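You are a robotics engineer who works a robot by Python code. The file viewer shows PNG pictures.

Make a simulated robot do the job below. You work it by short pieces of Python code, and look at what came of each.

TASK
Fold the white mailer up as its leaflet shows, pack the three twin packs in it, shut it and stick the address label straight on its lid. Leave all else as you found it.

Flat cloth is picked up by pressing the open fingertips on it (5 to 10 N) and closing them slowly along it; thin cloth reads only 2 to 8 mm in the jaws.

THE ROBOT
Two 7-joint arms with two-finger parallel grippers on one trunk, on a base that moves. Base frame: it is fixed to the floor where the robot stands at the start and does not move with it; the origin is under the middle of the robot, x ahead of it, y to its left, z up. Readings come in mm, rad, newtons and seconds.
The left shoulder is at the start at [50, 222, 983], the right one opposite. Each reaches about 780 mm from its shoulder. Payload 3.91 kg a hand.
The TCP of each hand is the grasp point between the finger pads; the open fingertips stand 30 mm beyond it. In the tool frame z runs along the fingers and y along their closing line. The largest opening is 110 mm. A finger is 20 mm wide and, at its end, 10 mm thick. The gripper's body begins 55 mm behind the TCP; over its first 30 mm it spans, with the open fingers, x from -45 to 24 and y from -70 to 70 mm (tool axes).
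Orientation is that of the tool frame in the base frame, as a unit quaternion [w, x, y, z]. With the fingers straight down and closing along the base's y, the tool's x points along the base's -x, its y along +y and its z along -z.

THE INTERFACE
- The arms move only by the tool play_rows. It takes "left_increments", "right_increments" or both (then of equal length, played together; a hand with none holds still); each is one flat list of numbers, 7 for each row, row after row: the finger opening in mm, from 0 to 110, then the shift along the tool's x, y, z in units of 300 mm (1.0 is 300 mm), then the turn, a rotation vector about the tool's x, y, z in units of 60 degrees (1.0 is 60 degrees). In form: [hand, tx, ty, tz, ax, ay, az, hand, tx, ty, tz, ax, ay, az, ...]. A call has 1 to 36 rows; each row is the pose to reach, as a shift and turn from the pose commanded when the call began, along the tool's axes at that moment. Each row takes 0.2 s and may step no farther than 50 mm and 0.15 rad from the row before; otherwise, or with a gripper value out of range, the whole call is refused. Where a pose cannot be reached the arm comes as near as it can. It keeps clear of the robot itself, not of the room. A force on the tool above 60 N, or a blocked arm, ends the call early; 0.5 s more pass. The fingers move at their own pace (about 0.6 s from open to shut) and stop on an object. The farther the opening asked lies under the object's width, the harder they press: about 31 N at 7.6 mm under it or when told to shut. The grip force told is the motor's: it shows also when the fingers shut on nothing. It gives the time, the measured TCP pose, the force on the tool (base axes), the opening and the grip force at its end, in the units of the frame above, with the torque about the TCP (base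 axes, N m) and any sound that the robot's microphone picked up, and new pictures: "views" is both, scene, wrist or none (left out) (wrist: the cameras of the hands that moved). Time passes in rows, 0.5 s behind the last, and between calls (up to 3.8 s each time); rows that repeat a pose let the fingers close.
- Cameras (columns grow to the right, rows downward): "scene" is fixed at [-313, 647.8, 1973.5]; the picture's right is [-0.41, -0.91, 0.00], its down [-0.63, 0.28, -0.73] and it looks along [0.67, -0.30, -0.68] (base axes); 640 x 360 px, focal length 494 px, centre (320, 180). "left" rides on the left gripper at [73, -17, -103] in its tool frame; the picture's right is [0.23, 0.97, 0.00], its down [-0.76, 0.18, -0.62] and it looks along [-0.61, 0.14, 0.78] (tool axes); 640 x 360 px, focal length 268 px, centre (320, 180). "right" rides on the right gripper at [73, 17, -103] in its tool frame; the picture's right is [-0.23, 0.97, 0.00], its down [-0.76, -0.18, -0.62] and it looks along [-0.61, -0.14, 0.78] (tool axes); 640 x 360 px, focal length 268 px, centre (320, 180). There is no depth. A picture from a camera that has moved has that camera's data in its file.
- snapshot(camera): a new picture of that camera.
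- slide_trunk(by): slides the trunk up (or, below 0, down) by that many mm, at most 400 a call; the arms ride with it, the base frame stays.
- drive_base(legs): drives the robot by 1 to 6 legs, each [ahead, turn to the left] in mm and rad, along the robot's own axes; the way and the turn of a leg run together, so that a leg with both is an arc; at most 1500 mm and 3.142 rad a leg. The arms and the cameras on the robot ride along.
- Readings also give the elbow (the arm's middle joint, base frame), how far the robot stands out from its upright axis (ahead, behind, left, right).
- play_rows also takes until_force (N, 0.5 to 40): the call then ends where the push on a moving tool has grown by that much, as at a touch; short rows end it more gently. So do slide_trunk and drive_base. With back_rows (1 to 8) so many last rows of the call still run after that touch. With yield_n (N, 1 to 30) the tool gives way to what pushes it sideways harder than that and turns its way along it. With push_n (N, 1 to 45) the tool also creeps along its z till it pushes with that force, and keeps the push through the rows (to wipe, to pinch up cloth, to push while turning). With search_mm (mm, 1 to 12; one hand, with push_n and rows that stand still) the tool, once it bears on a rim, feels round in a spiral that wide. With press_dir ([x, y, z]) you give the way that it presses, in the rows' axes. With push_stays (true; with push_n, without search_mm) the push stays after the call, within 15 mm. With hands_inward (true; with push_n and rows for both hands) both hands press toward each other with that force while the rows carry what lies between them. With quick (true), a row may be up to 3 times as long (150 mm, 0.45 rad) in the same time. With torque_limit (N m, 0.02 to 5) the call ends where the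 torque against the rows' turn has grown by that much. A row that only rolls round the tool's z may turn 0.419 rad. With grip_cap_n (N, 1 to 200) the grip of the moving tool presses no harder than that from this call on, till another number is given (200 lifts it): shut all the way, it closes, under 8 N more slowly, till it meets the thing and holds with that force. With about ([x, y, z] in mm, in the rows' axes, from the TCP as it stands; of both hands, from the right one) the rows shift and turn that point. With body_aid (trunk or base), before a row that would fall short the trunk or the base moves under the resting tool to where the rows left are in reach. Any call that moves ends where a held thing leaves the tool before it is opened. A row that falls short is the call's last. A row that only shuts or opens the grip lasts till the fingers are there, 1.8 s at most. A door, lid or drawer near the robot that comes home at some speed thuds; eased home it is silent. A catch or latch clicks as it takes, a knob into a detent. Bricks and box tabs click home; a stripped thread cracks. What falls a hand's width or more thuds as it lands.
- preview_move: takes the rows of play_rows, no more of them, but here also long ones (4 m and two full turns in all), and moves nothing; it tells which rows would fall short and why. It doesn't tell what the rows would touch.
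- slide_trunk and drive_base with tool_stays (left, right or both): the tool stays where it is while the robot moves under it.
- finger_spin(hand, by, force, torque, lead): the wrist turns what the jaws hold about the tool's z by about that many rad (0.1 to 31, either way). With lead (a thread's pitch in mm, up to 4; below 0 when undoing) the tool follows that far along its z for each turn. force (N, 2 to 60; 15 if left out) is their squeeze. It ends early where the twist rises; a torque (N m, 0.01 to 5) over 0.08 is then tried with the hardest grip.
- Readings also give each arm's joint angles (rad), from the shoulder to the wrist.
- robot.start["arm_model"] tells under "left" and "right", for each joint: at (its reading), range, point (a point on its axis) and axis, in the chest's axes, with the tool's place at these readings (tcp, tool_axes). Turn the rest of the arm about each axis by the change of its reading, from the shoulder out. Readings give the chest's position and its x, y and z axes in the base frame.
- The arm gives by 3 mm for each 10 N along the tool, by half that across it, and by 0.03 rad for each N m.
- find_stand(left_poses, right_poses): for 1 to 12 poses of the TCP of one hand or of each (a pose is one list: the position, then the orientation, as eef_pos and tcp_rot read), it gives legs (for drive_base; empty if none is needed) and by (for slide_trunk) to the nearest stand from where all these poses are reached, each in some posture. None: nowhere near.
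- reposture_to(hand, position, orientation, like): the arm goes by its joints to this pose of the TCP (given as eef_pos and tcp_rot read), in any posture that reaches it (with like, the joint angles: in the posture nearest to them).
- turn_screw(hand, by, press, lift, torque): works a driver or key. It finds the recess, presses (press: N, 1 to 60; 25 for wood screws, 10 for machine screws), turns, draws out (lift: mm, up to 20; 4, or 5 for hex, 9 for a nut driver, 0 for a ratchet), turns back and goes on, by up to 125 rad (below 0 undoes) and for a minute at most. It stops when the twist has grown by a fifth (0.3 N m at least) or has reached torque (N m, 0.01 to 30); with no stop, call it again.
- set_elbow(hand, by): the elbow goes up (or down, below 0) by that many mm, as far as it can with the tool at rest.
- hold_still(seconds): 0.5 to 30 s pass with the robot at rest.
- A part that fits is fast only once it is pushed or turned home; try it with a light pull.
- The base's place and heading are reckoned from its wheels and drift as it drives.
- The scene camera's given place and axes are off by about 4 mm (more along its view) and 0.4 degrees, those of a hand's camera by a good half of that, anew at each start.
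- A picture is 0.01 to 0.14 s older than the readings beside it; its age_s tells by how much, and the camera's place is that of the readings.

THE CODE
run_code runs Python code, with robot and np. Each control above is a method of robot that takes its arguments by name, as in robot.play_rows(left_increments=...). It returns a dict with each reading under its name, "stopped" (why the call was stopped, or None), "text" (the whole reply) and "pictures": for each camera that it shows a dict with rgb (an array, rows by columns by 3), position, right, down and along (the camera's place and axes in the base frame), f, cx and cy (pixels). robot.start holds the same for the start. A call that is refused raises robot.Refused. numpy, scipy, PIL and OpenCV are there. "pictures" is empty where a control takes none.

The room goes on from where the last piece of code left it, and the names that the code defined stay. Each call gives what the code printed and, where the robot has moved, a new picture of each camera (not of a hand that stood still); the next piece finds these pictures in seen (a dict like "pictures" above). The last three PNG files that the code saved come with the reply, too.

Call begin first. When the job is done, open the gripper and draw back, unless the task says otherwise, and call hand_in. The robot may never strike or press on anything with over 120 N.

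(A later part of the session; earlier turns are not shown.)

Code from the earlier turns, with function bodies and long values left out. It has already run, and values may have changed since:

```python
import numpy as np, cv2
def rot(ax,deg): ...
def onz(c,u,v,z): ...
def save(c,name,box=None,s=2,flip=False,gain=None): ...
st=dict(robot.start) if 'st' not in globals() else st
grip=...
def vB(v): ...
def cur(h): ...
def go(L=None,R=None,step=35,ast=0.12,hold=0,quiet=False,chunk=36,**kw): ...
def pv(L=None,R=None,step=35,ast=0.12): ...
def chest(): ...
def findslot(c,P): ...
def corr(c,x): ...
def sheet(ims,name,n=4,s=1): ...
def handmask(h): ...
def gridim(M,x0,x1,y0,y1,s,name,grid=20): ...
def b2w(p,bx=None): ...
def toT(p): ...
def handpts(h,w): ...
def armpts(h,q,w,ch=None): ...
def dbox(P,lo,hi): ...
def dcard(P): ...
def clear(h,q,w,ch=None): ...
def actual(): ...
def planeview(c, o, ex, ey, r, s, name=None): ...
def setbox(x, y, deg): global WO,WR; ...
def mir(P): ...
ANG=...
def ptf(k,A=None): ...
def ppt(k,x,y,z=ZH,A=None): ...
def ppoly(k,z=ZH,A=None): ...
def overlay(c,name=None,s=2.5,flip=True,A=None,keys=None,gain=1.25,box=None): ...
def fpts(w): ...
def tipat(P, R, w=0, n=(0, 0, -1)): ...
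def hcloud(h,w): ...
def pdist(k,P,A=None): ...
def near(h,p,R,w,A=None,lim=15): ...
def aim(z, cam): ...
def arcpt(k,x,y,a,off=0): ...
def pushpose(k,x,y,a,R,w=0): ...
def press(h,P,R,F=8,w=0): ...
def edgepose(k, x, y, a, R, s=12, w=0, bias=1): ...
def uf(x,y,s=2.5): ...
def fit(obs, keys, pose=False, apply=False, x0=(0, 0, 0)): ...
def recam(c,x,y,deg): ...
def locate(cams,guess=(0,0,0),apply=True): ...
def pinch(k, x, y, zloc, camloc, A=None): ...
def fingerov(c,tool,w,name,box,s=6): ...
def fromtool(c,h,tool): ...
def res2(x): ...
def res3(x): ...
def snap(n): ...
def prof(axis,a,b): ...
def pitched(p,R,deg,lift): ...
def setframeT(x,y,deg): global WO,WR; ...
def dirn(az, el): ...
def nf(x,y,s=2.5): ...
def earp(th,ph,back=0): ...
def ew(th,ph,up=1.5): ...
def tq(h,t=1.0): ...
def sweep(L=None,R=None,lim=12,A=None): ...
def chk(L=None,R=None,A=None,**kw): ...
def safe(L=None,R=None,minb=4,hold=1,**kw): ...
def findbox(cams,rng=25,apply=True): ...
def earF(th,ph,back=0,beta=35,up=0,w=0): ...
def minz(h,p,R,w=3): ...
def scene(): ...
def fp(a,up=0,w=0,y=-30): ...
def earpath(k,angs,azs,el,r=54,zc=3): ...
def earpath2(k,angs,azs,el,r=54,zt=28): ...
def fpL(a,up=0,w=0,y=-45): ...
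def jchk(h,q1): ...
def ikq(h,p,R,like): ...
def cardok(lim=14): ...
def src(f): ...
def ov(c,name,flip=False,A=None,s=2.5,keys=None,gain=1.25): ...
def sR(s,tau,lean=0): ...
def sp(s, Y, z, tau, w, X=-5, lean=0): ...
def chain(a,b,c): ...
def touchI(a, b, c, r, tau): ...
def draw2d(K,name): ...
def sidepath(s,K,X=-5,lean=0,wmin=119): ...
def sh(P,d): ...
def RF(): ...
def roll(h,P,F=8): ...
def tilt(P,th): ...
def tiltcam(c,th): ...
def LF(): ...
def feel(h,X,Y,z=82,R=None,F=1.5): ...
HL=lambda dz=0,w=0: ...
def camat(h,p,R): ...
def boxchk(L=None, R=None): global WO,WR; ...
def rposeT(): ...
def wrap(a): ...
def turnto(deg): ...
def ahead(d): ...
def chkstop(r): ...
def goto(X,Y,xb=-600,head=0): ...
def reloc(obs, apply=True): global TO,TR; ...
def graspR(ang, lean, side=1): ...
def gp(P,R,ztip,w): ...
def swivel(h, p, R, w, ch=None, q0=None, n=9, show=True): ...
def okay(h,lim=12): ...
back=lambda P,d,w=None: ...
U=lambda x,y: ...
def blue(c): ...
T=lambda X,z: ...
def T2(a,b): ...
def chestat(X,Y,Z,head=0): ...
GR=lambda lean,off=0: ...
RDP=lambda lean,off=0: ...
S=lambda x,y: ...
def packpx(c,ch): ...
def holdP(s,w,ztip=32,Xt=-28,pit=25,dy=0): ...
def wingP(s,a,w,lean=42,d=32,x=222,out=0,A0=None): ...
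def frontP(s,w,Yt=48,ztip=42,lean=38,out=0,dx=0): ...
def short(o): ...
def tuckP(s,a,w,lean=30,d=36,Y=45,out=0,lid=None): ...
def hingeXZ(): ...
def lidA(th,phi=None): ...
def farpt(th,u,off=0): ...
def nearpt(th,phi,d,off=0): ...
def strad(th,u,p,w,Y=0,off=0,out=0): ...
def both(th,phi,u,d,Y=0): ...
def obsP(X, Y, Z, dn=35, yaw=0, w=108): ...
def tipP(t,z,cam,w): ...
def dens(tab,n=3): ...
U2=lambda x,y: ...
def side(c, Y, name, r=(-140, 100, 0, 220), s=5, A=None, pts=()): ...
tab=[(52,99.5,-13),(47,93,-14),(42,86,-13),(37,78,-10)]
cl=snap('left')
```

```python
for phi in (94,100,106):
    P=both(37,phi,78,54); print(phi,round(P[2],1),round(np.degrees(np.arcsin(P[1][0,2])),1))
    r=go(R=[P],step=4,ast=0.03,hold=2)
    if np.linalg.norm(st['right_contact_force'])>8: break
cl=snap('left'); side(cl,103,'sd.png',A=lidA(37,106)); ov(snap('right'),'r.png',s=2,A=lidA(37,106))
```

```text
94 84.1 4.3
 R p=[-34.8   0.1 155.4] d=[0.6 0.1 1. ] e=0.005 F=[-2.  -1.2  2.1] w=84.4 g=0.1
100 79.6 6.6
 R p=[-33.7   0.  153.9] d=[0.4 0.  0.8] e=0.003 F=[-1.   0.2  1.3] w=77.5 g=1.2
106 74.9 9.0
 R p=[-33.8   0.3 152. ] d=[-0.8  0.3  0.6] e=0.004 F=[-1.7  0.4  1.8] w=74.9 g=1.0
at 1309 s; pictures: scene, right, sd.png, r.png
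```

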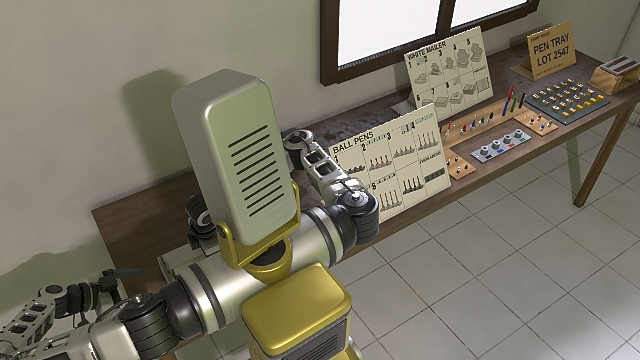

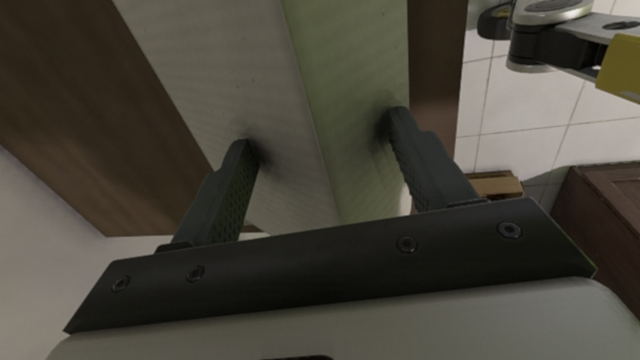

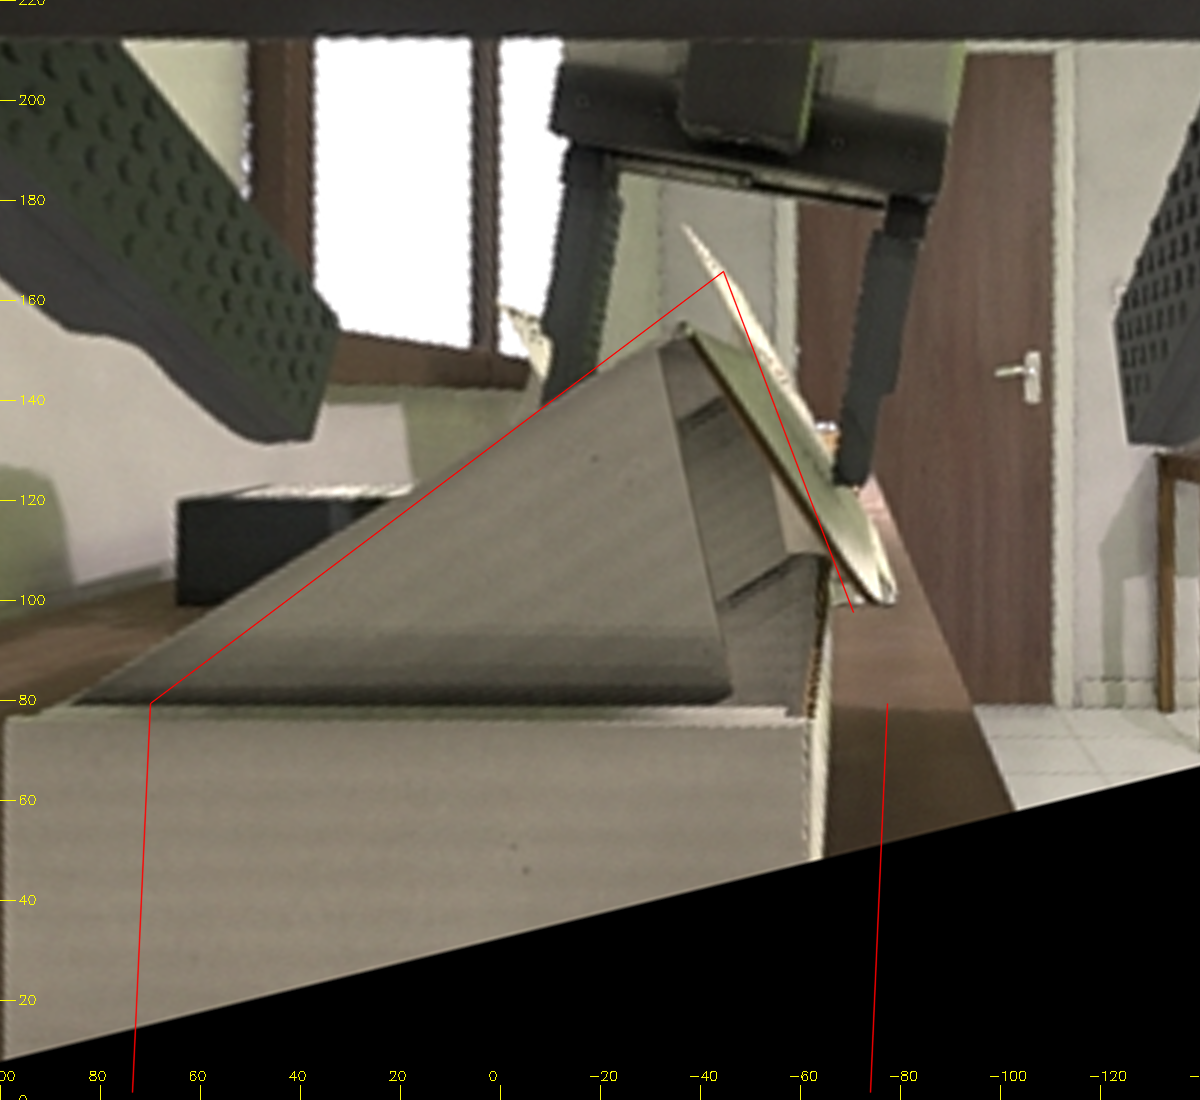

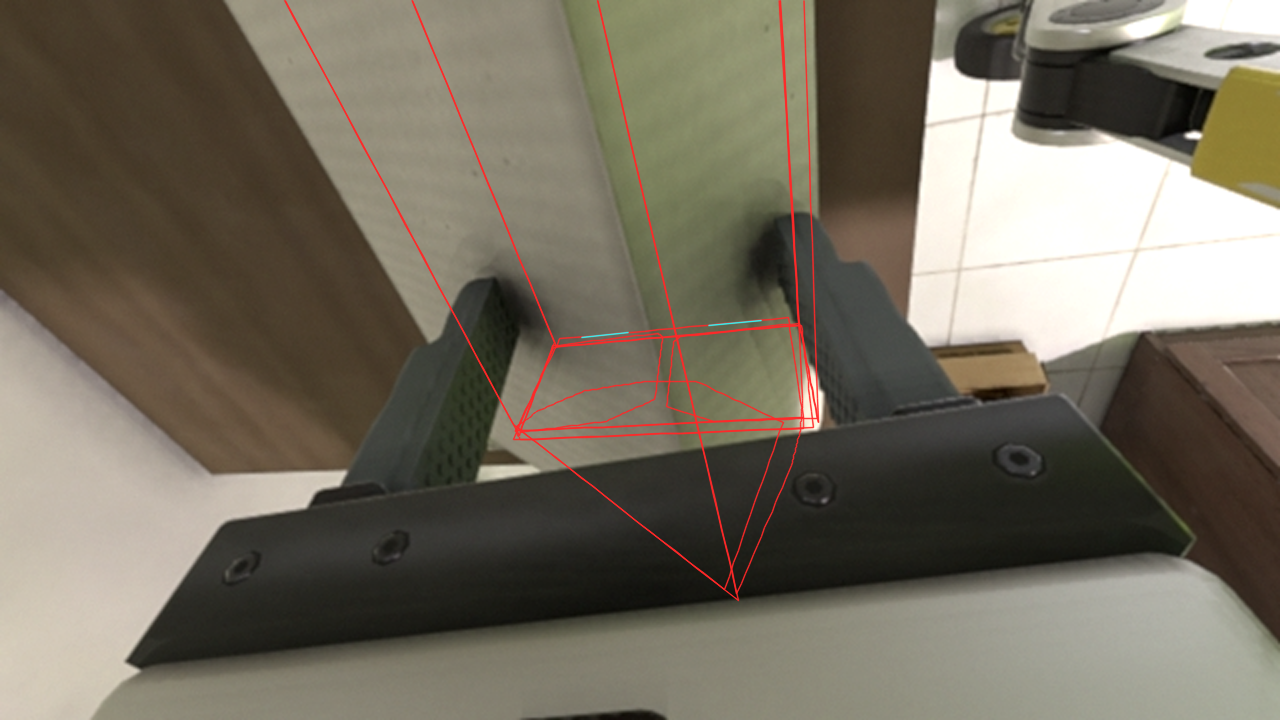

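```python
for phi in (97,88):
    r=go(R=[both(37,phi,78,55)],step=4,ast=0.03,hold=2,quiet=True)
setbox(15.6,0,1.0)
r=go(R=[both(34.5,70,84,56)],step=4,ast=0.03,hold=2)
r=go(R=[both(37,72,80,56)],step=4,ast=0.03,hold=2)
cl=snap('left'); side(cl,103,'sd.png',A=lidA(37,72))
def stopP(gap,w=50,Yt=4,ztip=42,lam=10,pit=7,out=0):
    z=rot('y',pit)@np.array([0,-np.sin(np.radians(lam)),-np.cos(np.radians(lam))]); R=aim(z,[1,0,0])
    t=np.array([73.3+gap,Yt,ztip])+10*R[:,0]
    return (t-(30+out)*R[:,2],R,w)
B0=stopP(0); print(B0[0],B0[1][:,2],near('L',*B0,lidA(37,72),lim=25))
b1=tipP([40,215,130],[0,-0.6,-0.8],[0.7,0.7,-0.3],50); b2=sh(stopP(25),[10,150,25])
path=[b1,b2,stopP(25),B0]
o=chk(L=path,A=lidA(37,72)); print(short(o),o.get('LR')); pv(L=path)
```

```text
box in table frame [-26.4 104.    0. ] 1.0
 R p=[-48.1  -0.5 158.8] d=[-2.  -0.5 -0. ] e=0.008 F=[-0.8  0.1  2.3] w=97.1 g=0.5
 R p=[-40.   -0.  162.5] d=[ 0.1 -0.   0.5] e=0.002 F=[-1.3 -0.9  0.8] w=98.1 g=0.8
[86.8  9.  70.1] [-0.1 -0.2 -1. ] {'B:f': 0, 'lid:f': 5}
22 rows {'Lmg': (0.28, 15), 'LtableF': (34.0, 21), 'LR': (1.0, 21)}
  q L [1.2, 0.09, -1.54, 0.84, 1.51, -1.29, -2.44]
  box: {'L B:f': (0, 1.0), 'L lid:f': (5, 1.0)}
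{'Lik': (-0.0, 21), 'Lmg': (0.28, 15), 'LtableF': (34.0, 21), 'LR': (1.0, 21), 'box': {'L B:f': (0, 1.0), 'L lid:f': (5, 1.0)}} (1.0, 21)
22 rows: every row is in reach
at 1313 s; pictures: scene, right, sd.png
```

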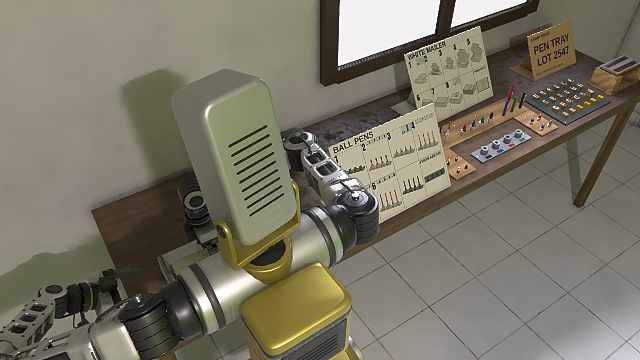

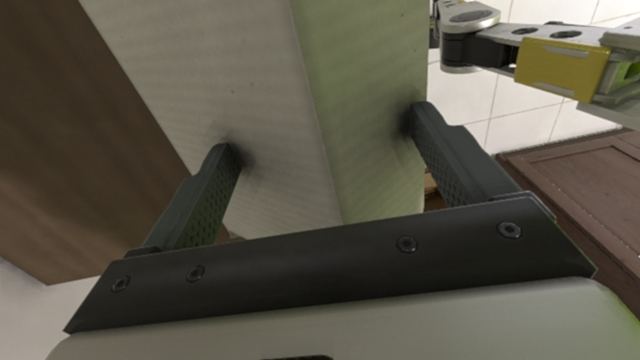

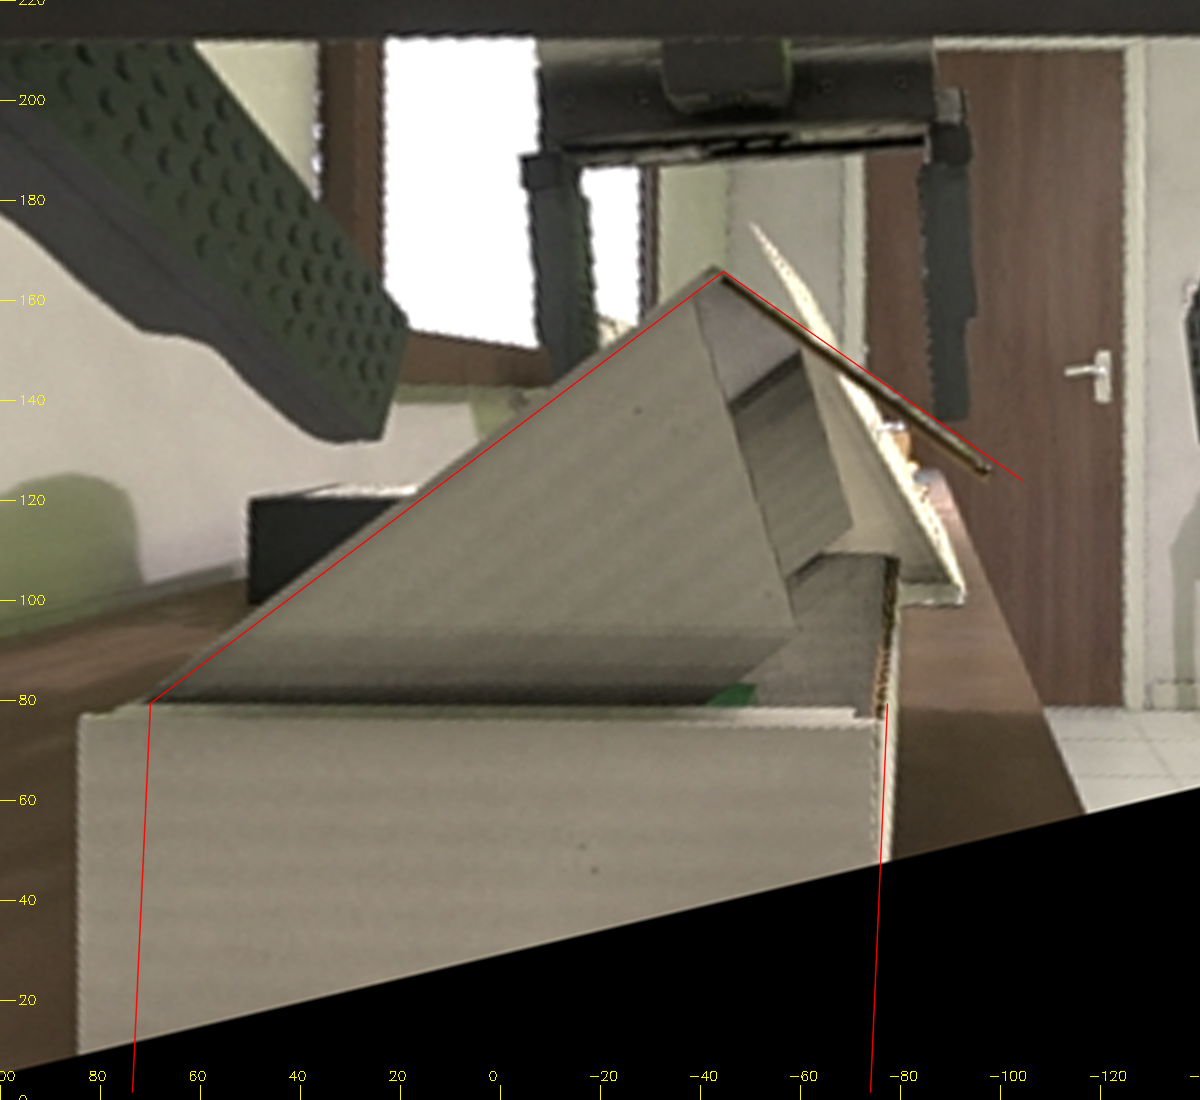

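```python
A=lidA(37,72)
import io,contextlib
for lam,pit,zt,Yt,w in [(20,7,45,8,40),(25,8,52,8,30),(30,10,55,10,20),(35,12,55,10,20),(40,14,55,12,0),(45,15,58,15,0)]:
    kw=dict(lam=lam,pit=pit,ztip=zt,Yt=Yt,w=w)
    path=[b1,sh(stopP(25,**kw),[10,130,25]),stopP(25,**kw),stopP(0,**kw)]
    with contextlib.redirect_stdout(io.StringIO()): o=chk(L=path,A=A)
    print(kw,o['Lik'],o['Lmg'],o['LR'],near('L',*stopP(0,**kw),A,lim=25)); pv(L=path)
```

```text
{'lam': 20, 'pit': 7, 'ztip': 45, 'Yt': 8, 'w': 40} (-0.0, 20) (0.19, 15) (26.0, 20) {'B:f': 0, 'B:BODY': 23, 'lid:f': 5, 'lid:BODY': 17, 'Wl:BODY': 18}
21 rows: every row is in reach
{'lam': 25, 'pit': 8, 'ztip': 52, 'Yt': 8, 'w': 30} (-0.0, 19) (0.12, 14) (26.0, 19) {'B:f': 0, 'B:BODY': 22, 'lid:f': 4, 'lid:BODY': 17, 'Wl:BODY': 17, 'Ml:BODY': 23, 'Il:BODY': 23}
20 rows: every row is in reach
{'lam': 30, 'pit': 10, 'ztip': 55, 'Yt': 10, 'w': 20} (-1.0, 14) (0.03, 14) (30.0, 19) {'B:f': 0, 'B:BODY': 16, 'lid:f': 4, 'lid:BODY': 15, 'eBl:BODY': 18, 'Wl:BODY': 15, 'Sl:BODY': 18, 'Ml:BODY': 16, 'Il:BODY': 16}
20 rows: every row is in reach
{'lam': 35, 'pit': 12, 'ztip': 55, 'Yt': 10, 'w': 20} (-12.0, 14) (0.03, 14) (30.0, 19) {'B:f': 0, 'B:BODY': 8, 'lid:f': 4, 'lid:BODY': 11, 'eBl:BODY': 10, 'Wl:BODY': 11, 'Sl:BODY': 8, 'Ml:BODY': 8, 'Il:BODY': 8}
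20 rows: left hand would fall short: row 15, 16 (row 15: joint 7 at its end (1 is at the shoulder); short by 8.0 mm and 0.052 rad; another posture of the arm reaches the last pose; with body_aid the robot looks for a place from which the rows are in reach)
{'lam': 40, 'pit': 14, 'ztip': 55, 'Yt': 12, 'w': 0} (-23.0, 15) (0.03, 14) (32.0, 20) {'B:f': 0, 'B:BODY': 5, 'lid:f': 6, 'lid:BODY': 8, 'eBl:BODY': 6, 'Wl:BODY': 8, 'Sl:BODY': 0, 'Ml:BODY': 3, 'Il:BODY': 7}
21 rows: left hand would fall short: row 16, 17, 18, 19, 20 (row 16: joint 7 at its end (1 is at the shoulder); short by 15.0 mm and 0.105 rad; another posture of the arm reaches the last pose; with body_aid the robot looks for a place from which the rows are in reach)
{'lam': 45, 'pit': 15, 'ztip': 58, 'Yt': 15, 'w': 0} (-31.0, 15) (0.03, 14) (34.0, 20) {'B:f': 0, 'B:BODY': 4, 'lid:f': 5, 'lid:BODY': 9, 'eBl:BODY': 5, 'Wl:BODY': 10, 'Sl:BODY': 2, 'Ml:BODY': 3, 'Il:BODY': 4}
21 rows: left hand would fall short: row 15, 16, 17, 18, 19, 20 (row 15: joint 7 at its end (1 is at the shoulder); short by 6.0 mm and 0.035 rad; another posture of the arm reaches the last pose; with body_aid the robot looks for a place from which the rows are in reach)
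at 1313 s; pictures: scene
```

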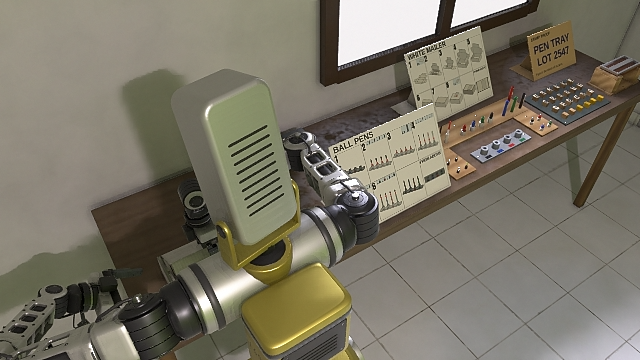

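```python
bk=dict(lam=21,pit=7,ztip=46,Yt=14,w=50)
ANG.update(lidA(37,72))
r=safe(L=[b1,sh(stopP(25,**bk),[10,130,25])],hold=1); actual()
o=chk(L=[stopP(20,**bk),stopP(0,**bk)]); print(o['LR'])
r=go(L=[stopP(20,**bk)],step=12,hold=2,until_force=4); actual()
cl=snap('left'); ov(cl,'l.png',s=2)
```

```text
16 rows {'Lmg': (0.16, 15), 'LtableF': (56.0, 15)}
  q L [1.19, 0.42, -1.39, 0.85, 1.69, -1.34, -2.84]
  box: {}
 L p=[121.  155.6  96.7] d=[-0.4  0.9 -0.7] e=0.004 F=[-0.3 -0.2  0.2] w=50.2 g=0.0
L {'tableF': 55} [1.253, 0.424, -1.546, 0.85, 1.822, -1.281, -2.845] elbow [-149.4  422.5  353.7]
R {} [1.419, 0.241, -1.684, 1.656, 1.471, -1.443, -0.126] elbow [-104.1 -178.8  392.4]
5 rows {'Lmg': (0.22, 0), 'LtableF': (31.0, 3), 'LR': (24.0, 4)}
  q L [1.19, 0.24, -1.55, 0.96, 1.68, -1.16, -2.55]
  box: {'L B:f': (0, 1.0), 'L lid:f': (4, 1.0)}
(24.0, 4)
 L p=[106.4  25.3  72.8] d=[-0.2  0.7  0. ] e=0.004 F=[ 0.5 -0.2  0.2] w=50.2 g=0.0
L {'tableF': 32, 'table': 96} [1.227, 0.168, -1.593, 0.803, 1.773, -1.176, -2.639] elbow [-132.6  347.1  336.1]
R {} [1.426, 0.243, -1.679, 1.66, 1.477, -1.449, -0.124] elbow [-104.4 -176.2  390.1]
at 1323 s; pictures: scene, left, l.png
```

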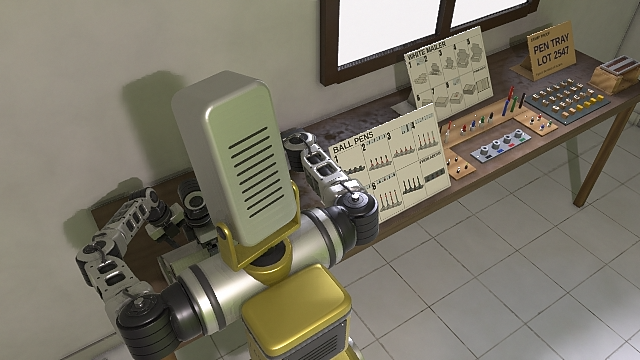

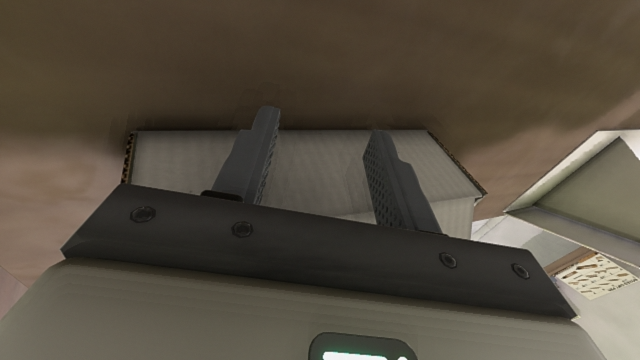

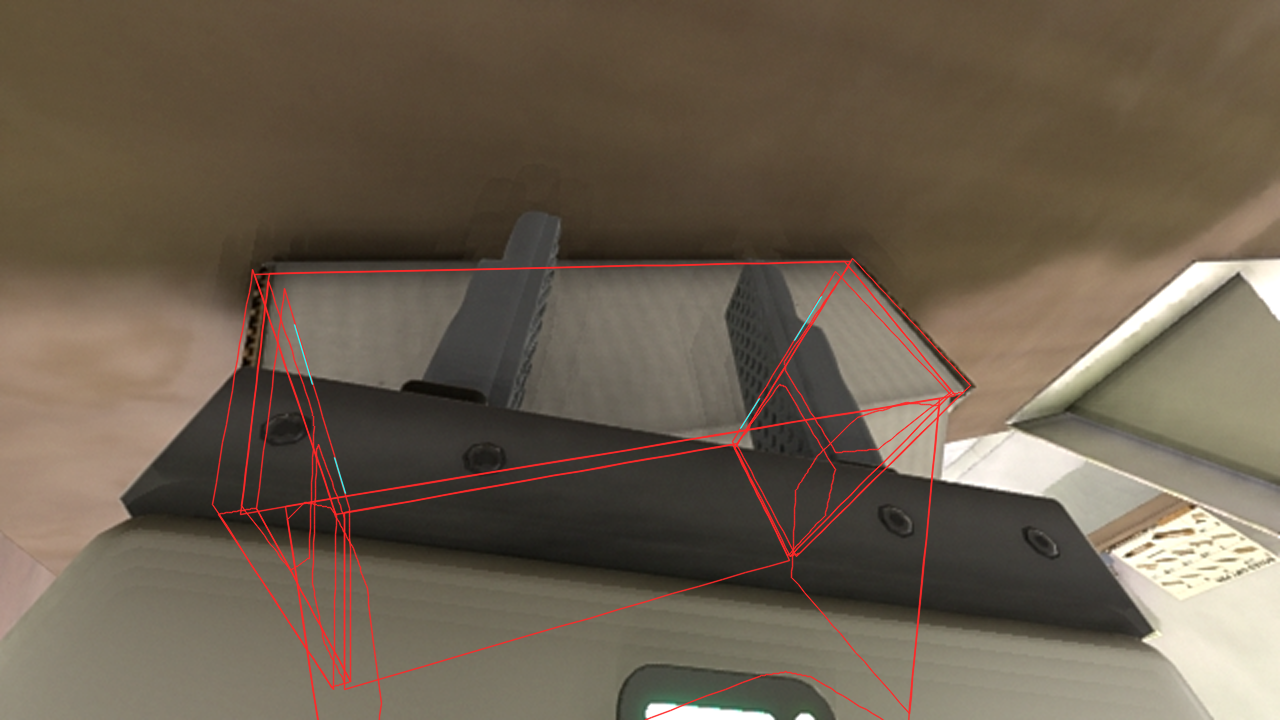

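```python
print(onz(cl,275/2,261/2,0.5),onz(cl,848/2,260/2,0.5),onz(cl,960/2,396/2,79))
r=go(L=[stopP(3,**bk)],step=3,hold=2,until_force=1.5)
c0=snap('right')
r=go(L=[stopP(0.5,**bk)],step=1,hold=2); tq('L',0.5); tq('R',0.5)
cl=snap('left'); ov(cl,'l.png',s=2)
```

```text
[ 77.4 109.8   0.5] [  73.5 -114.7    0.5] [  68.4 -116.6   79. ]
 L p=[88.5 25.3 72.8] d=[-0.8  0.6  0. ] e=0.005 F=[-0.1 -0.6 -0.4] w=50.2 g=0.0
 L p=[87.2 24.  74. ] d=[ 0.  -0.3  0.9] e=0.005 F=[-0.9  0.1 -0.3] w=50.2 g=0.0
t 1326.2 F [ 0.4 -0.3  0.6] T [-0.011, -0.008, 0.01]
t 1326.7 F [ 0.2 -0.3  0.7] T [-0.002, 0.051, 0.01]
at 1327 s; pictures: scene, left, l.png
```

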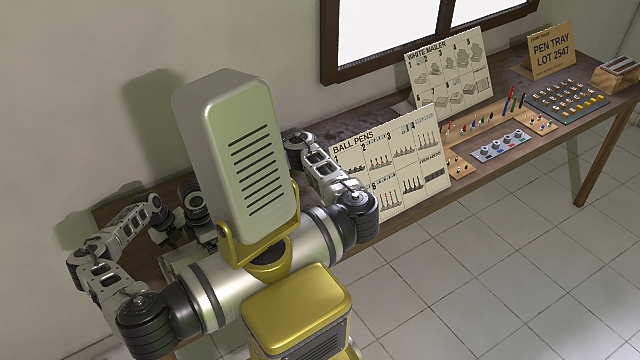

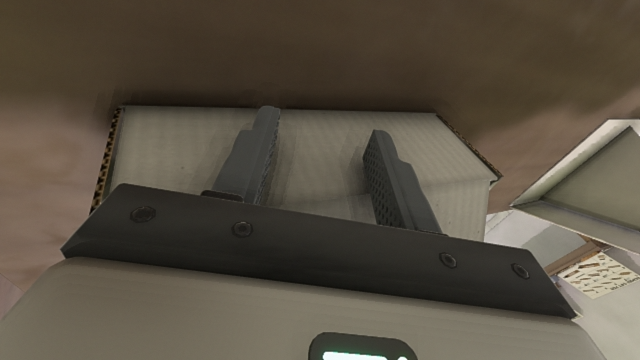

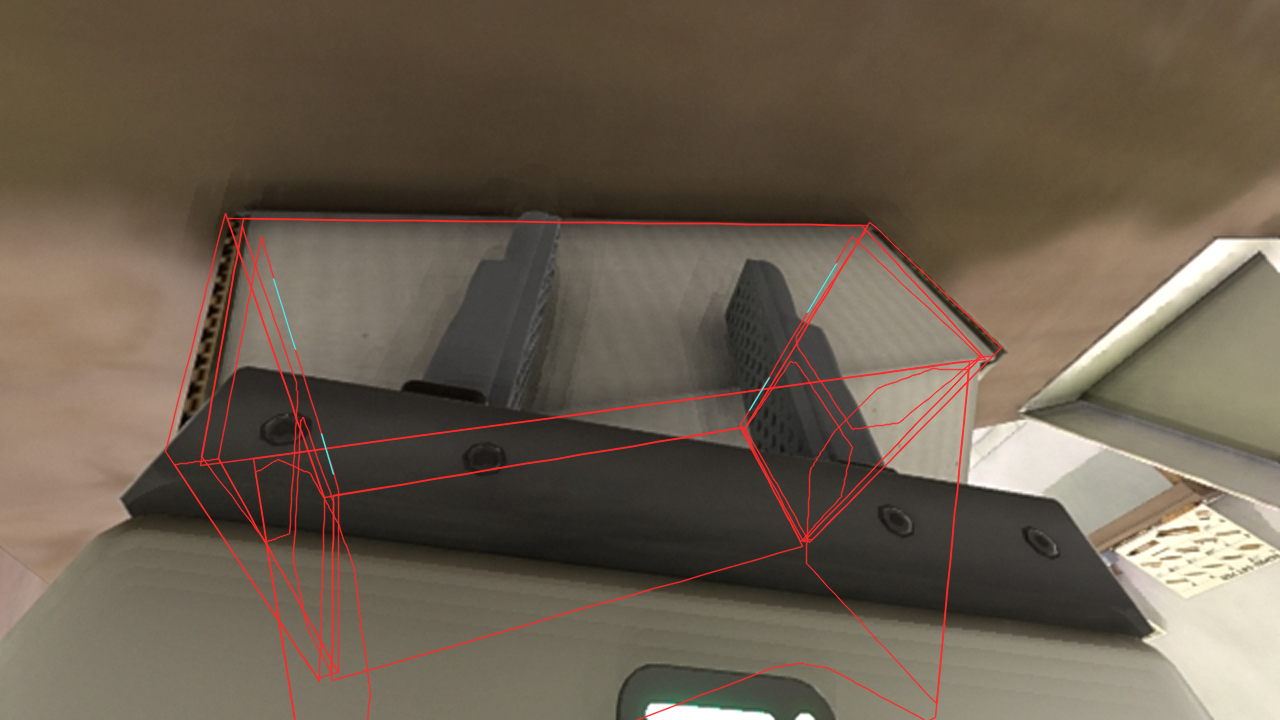

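```python
for phi in (80,87,94,100,106):
    P=both(37,phi,79,55)
    r=go(R=[P],step=4,ast=0.03,hold=2); print('   L',vB(st['left_contact_force']))
    if np.linalg.norm(st['right_contact_force'])>9: break
cl=snap('left'); cr=snap('right'); ov(cr,'r.png',s=2,A=lidA(37,106),keys=['F','T','lid']); ov(cl,'l.png',s=2,A=lidA(37,106))
```

```text
R p=[-39.2   0.9 159.3] d=[-0.5  0.6  0.4] e=0.003 F=[-1.3 -0.1  1.1] w=94.5 g=0.7
   L [0.5 0.1 0.4]
 R p=[-39.5   1.3 155.7] d=[-1.2  0.9 -0.5] e=0.003 F=[-1.6  0.2  0.3] w=89.8 g=0.8
   L [0.1 0.3 0.2]
 R p=[-35.3  -0.3 153.3] d=[ 1.3 -0.3 -0.9] e=0.005 F=[-1.7 -0.5  1.6] w=83.7 g=1.0
   L [1.6 0.  0.4]
 R p=[-35.8  -0.2 151.3] d=[-0.3 -0.2 -1.2] e=0.005 F=[-3.1  0.9  1.1] w=79.9 g=1.1
   L [2.3 0.2 0.5]
 R p=[-35.4  -1.4 150.4] d=[-1.2 -1.4 -0.7] e=0.003 F=[-4.2 -0.9  1.9] w=75.4 g=1.2
   L [ 1.9 -0.1  0.3]
at 1332 s; pictures: scene, right, r.png, l.png
```

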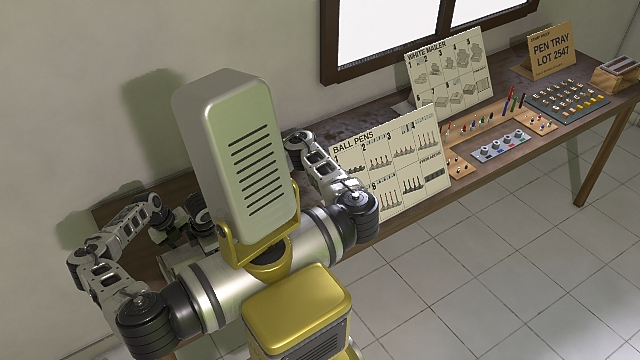

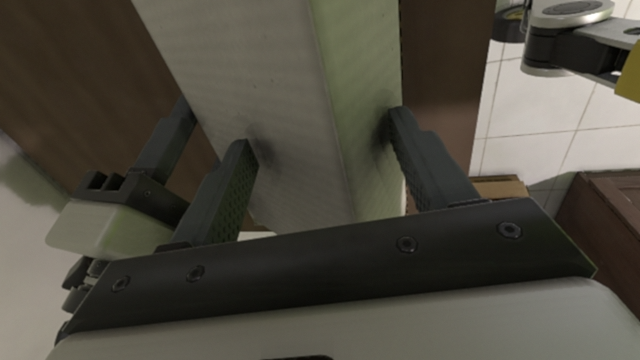

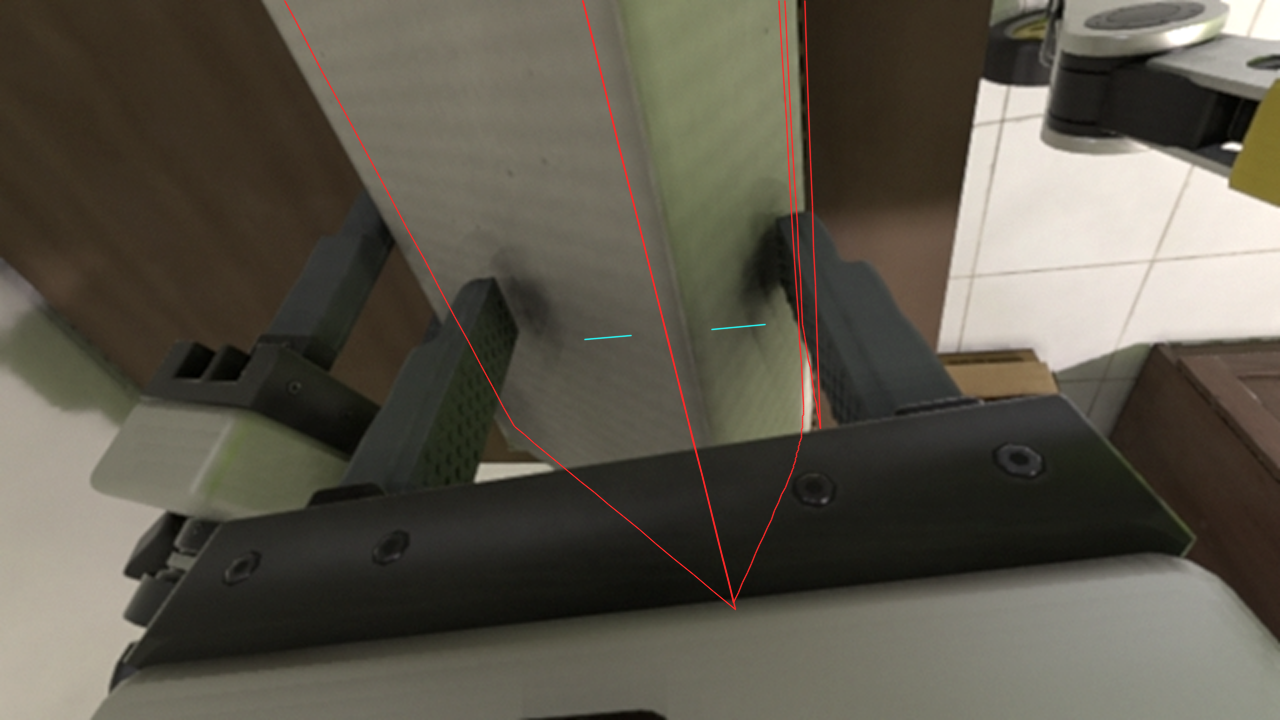

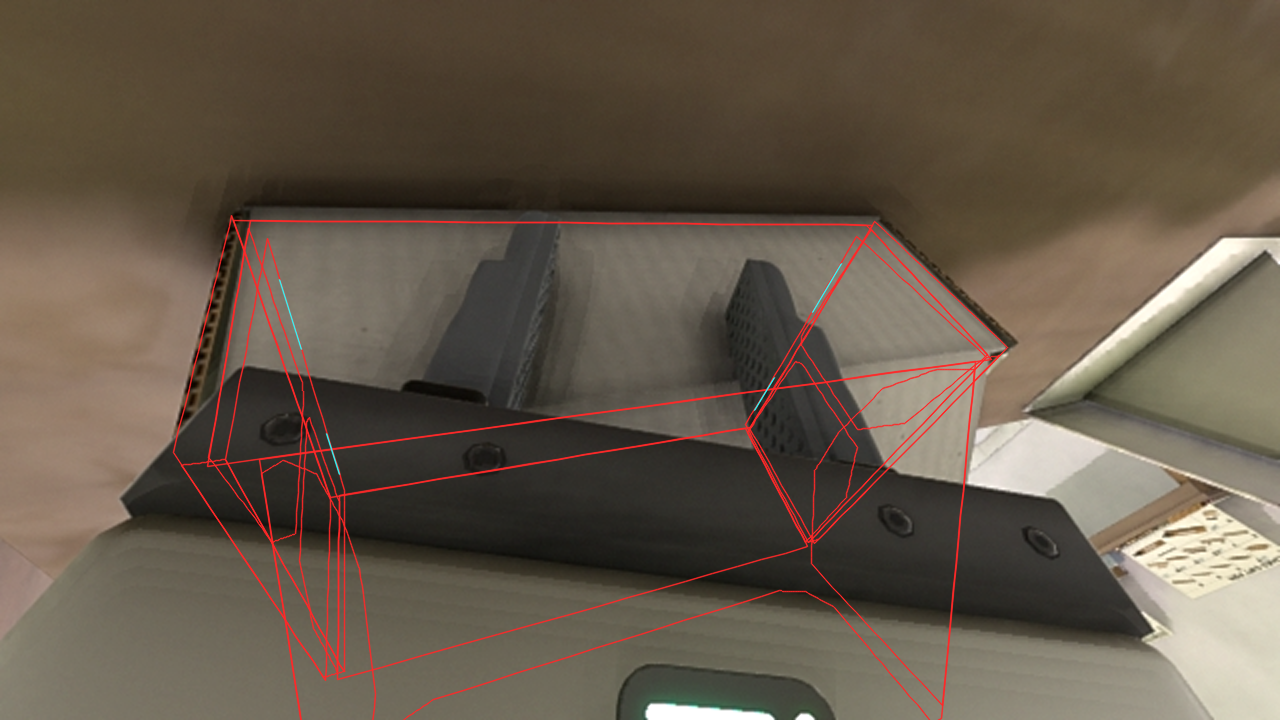

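```python
save(cr,'z.png',box=(280,0,460,230),s=5,gain=1.2)
def ray2(c,u,v):
    d=c['along']+c['right']*(u-c['cx'])/c['f']+c['down']*(v-c['cy'])/c['f']; d=d[[0,2]]; return c['position'][[0,2]],d/np.linalg.norm(d)
def oncirc(c,uv,O,rad,far=True):
    o,d=ray2(c,*uv); b=(o-O)@d; q=b*b-((o-O)@(o-O)-rad*rad); t=-b+(np.sqrt(q) if far else -np.sqrt(q)); return o+t*d
def onzz(c,uv,z):
    o,d=ray2(c,*uv); return o+d*(z-o[1])/d[1]
print('cam',cr['position'].round(1))
Hs=[onzz(cr,np.array(p)/2,80) for p in ((265,0),(380,205),(497,412))]; print('hinge outer',Hs)
for p in ((615,0),(665,220),(712,440)):
    C=oncirc(cr,np.array(p)/2,Hs[1]-[1.5,0.5],145,far=False); print('C',C, np.degrees(np.arcsin((C[1]-79.5)/145)))
for p in ((797,0),(803,205)):
    print('tip',onzz(cr,np.array(p)/2,88),onzz(cr,np.array(p)/2,79.5))
```

```text
cam [-68.7 -72.3 249.6]
hinge outer [array([75.9, 80. ]), array([75.6, 80. ]), array([74.7, 80. ])]
C [-47.2 158.9] 33.19688557428881
C [-47.5 158.5] 33.03574154535541
C [-47.3 158.8] 33.15646791842289
tip [-75.  88.] [-75.4  79.5]
tip [-74.2  88. ] [-74.4  79.5]
at 1332 s; pictures: z.png
```

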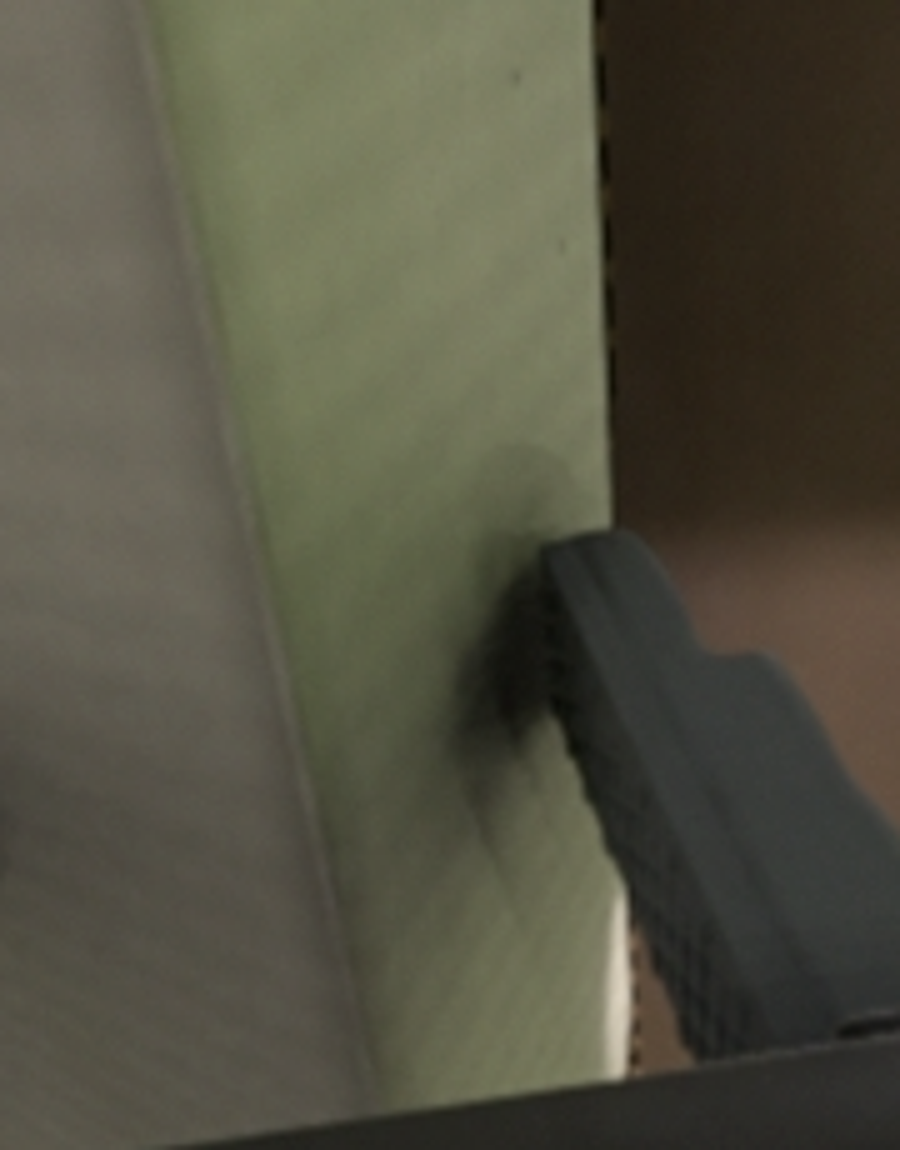

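```python
p,R=cur('R'); w=grip['R']; c=R[:,1]*np.sign(R[0,1]); print(p,w,c)
r=go(R=[(p+c*2.5,R,w-5)],step=3,hold=3); print('   L',vB(st['left_contact_force']))
cr=snap('right'); save(cr,'z.png',box=(280,0,460,230),s=5,gain=1.2)
```

```text
[-34.2   0.  151.1] 74.6991007079299 [1.  0.  0.2]
 R p=[-32.6  -0.6 151.5] d=[-0.9 -0.6 -0. ] e=0.009 F=[-2.5 -0.6  2.3] w=70.4 g=0.9
   L [1.7 0.2 0.2]
at 1333 s; pictures: scene, right, z.png
```

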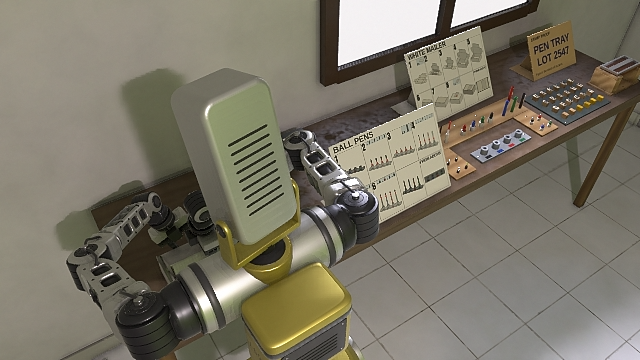

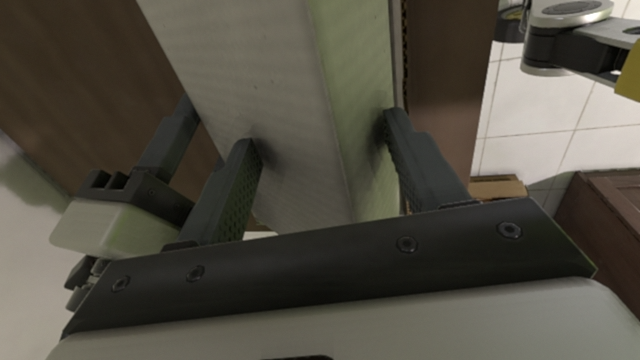

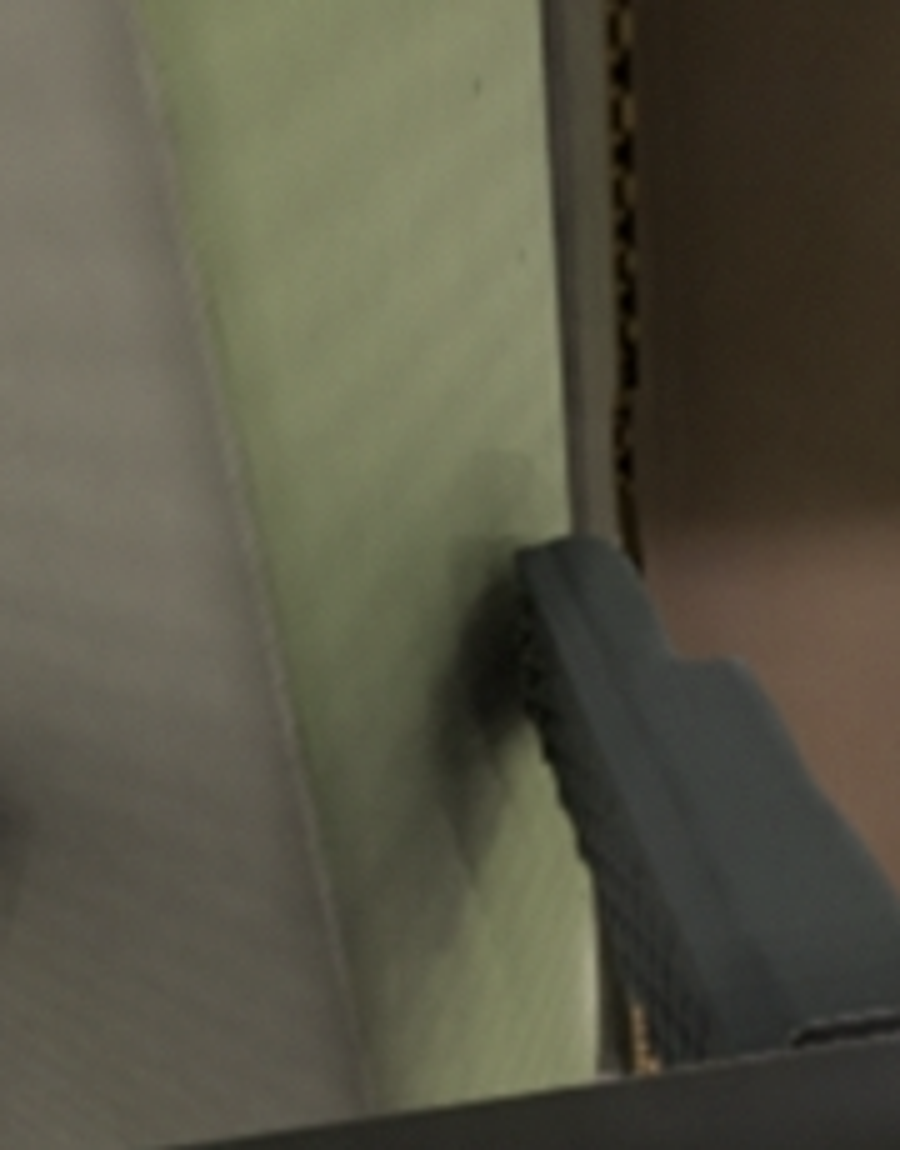

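```python
def about(P,deg,Hx=74,Hz=79.5):
    Rm=rot('y',-deg); o=np.array([Hx,0,Hz]); return (o+Rm@(P[0]-o),Rm@P[1],P[2])
P0=(*cur('R'),grip['R']); print(about(P0,10)[0])
r=go(R=[about(P0,a) for a in (2,4,6,8,10)],step=2.5,hold=2,until_force=4); print('   L',vB(st['left_contact_force']))
cr=snap('right'); save(cr,'z.png',box=(200,0,480,240),s=4,gain=1.2)
```

```text
[-42.6  -0.  132.1]
 R p=[-41.5   0.1 131.9] d=[ 1.1  0.1 -0.2] e=0.003 F=[-3.   0.9  0.7] w=70.3 g=0.9
   L [1.8 0.5 0.4]
at 1335 s; pictures: scene, right, z.png
```

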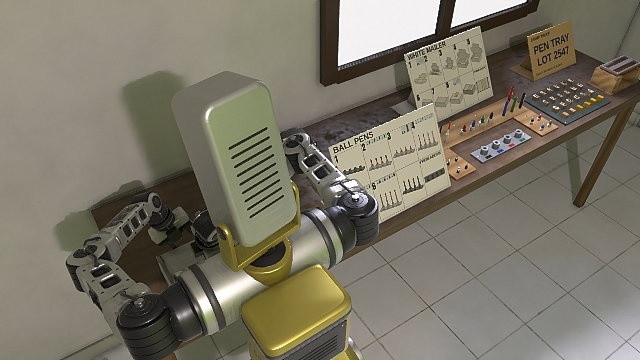

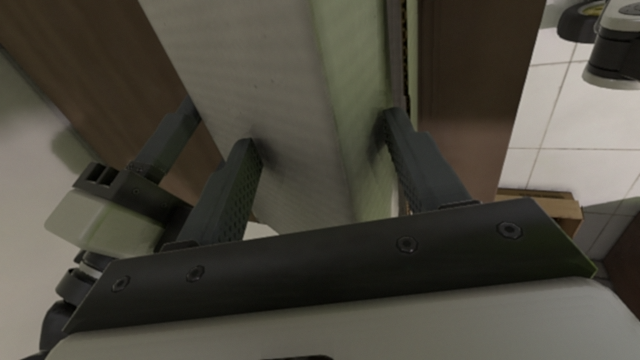

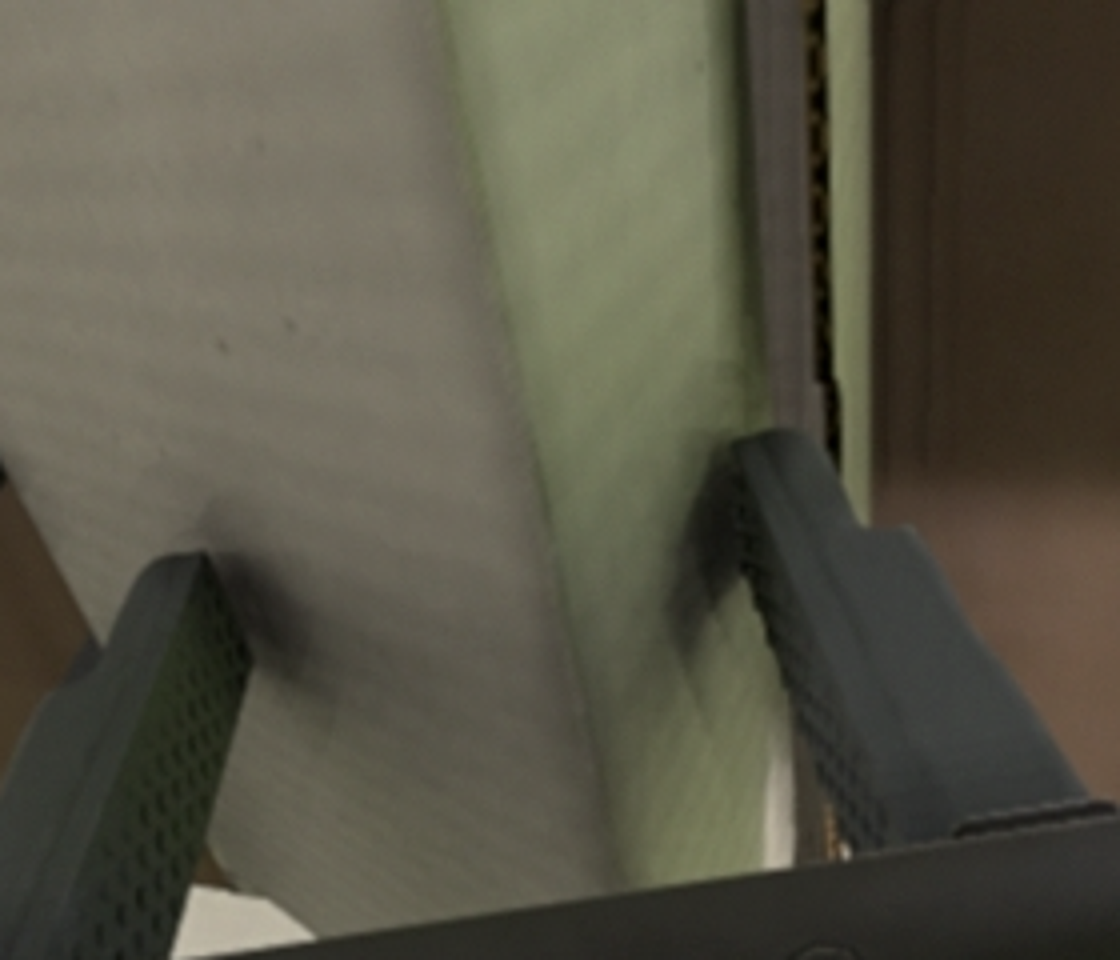

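```python
ANG['B']=89.6
p,R=cur('R'); w=grip['R']; c=R[:,1]*np.sign(R[0,1]); nt=p+30*R[:,2]-c*w/2; ft=nt+c*w; print('near',nt,'far',ft)
Rm=rot('y',3.2); P1=(nt+Rm@(p-nt),Rm@R,w); print('far after',nt+Rm@(ft-nt))
r=go(R=[P1],step=2,ast=0.02,hold=1)
p,R=cur('R'); c=R[:,1]*np.sign(R[0,1])
for i in range(1,5):
    r=go(R=[(p-c*(4.0*i)+[0,0,0.2*i],R,w+7*i)],step=5,hold=1,quiet=i<4)
tq('R',0.5); print('   L',vB(st['left_contact_force']))
p,R=cur('R'); w=grip['R']; ft=p+30*R[:,2]+c*w/2; v=ft[[0,2]]-hingeXZ(); th=np.degrees(np.arctan2(v[1],-v[0])-np.arcsin(1.5/np.linalg.norm(v))); print('th',th,'u',np.linalg.norm(v),'w',w)
cr=snap('right'); save(cr,'z.png',box=(200,0,480,240),s=4,gain=1.2)
```

```text
near [-65.   -0.   91.9] far [  0.5  -0.  116. ]
far after [  1.7  -0.  112.3]
 R p=[-41.5  -0.1 130.8] d=[-1.1 -0.1  0. ] e=0.010 F=[-2.1 -1.   2.8] w=70.3 g=1.4
 R p=[-54.1  -0.1 126. ] d=[ 1.6 -0.1 -0.9] e=0.005 F=[ 1.1 -1.2  3.3] w=98.1 g=0.5
t 1339.1 F [ 0.9 -0.3  2.4] T [-0.001, -0.132, -0.02]
   L [-0.3 -0.2  0.1]
th 22.889644870017815 u 81.25077674519868 w 97.6991007079299
at 1339 s; pictures: scene, right, z.png
```

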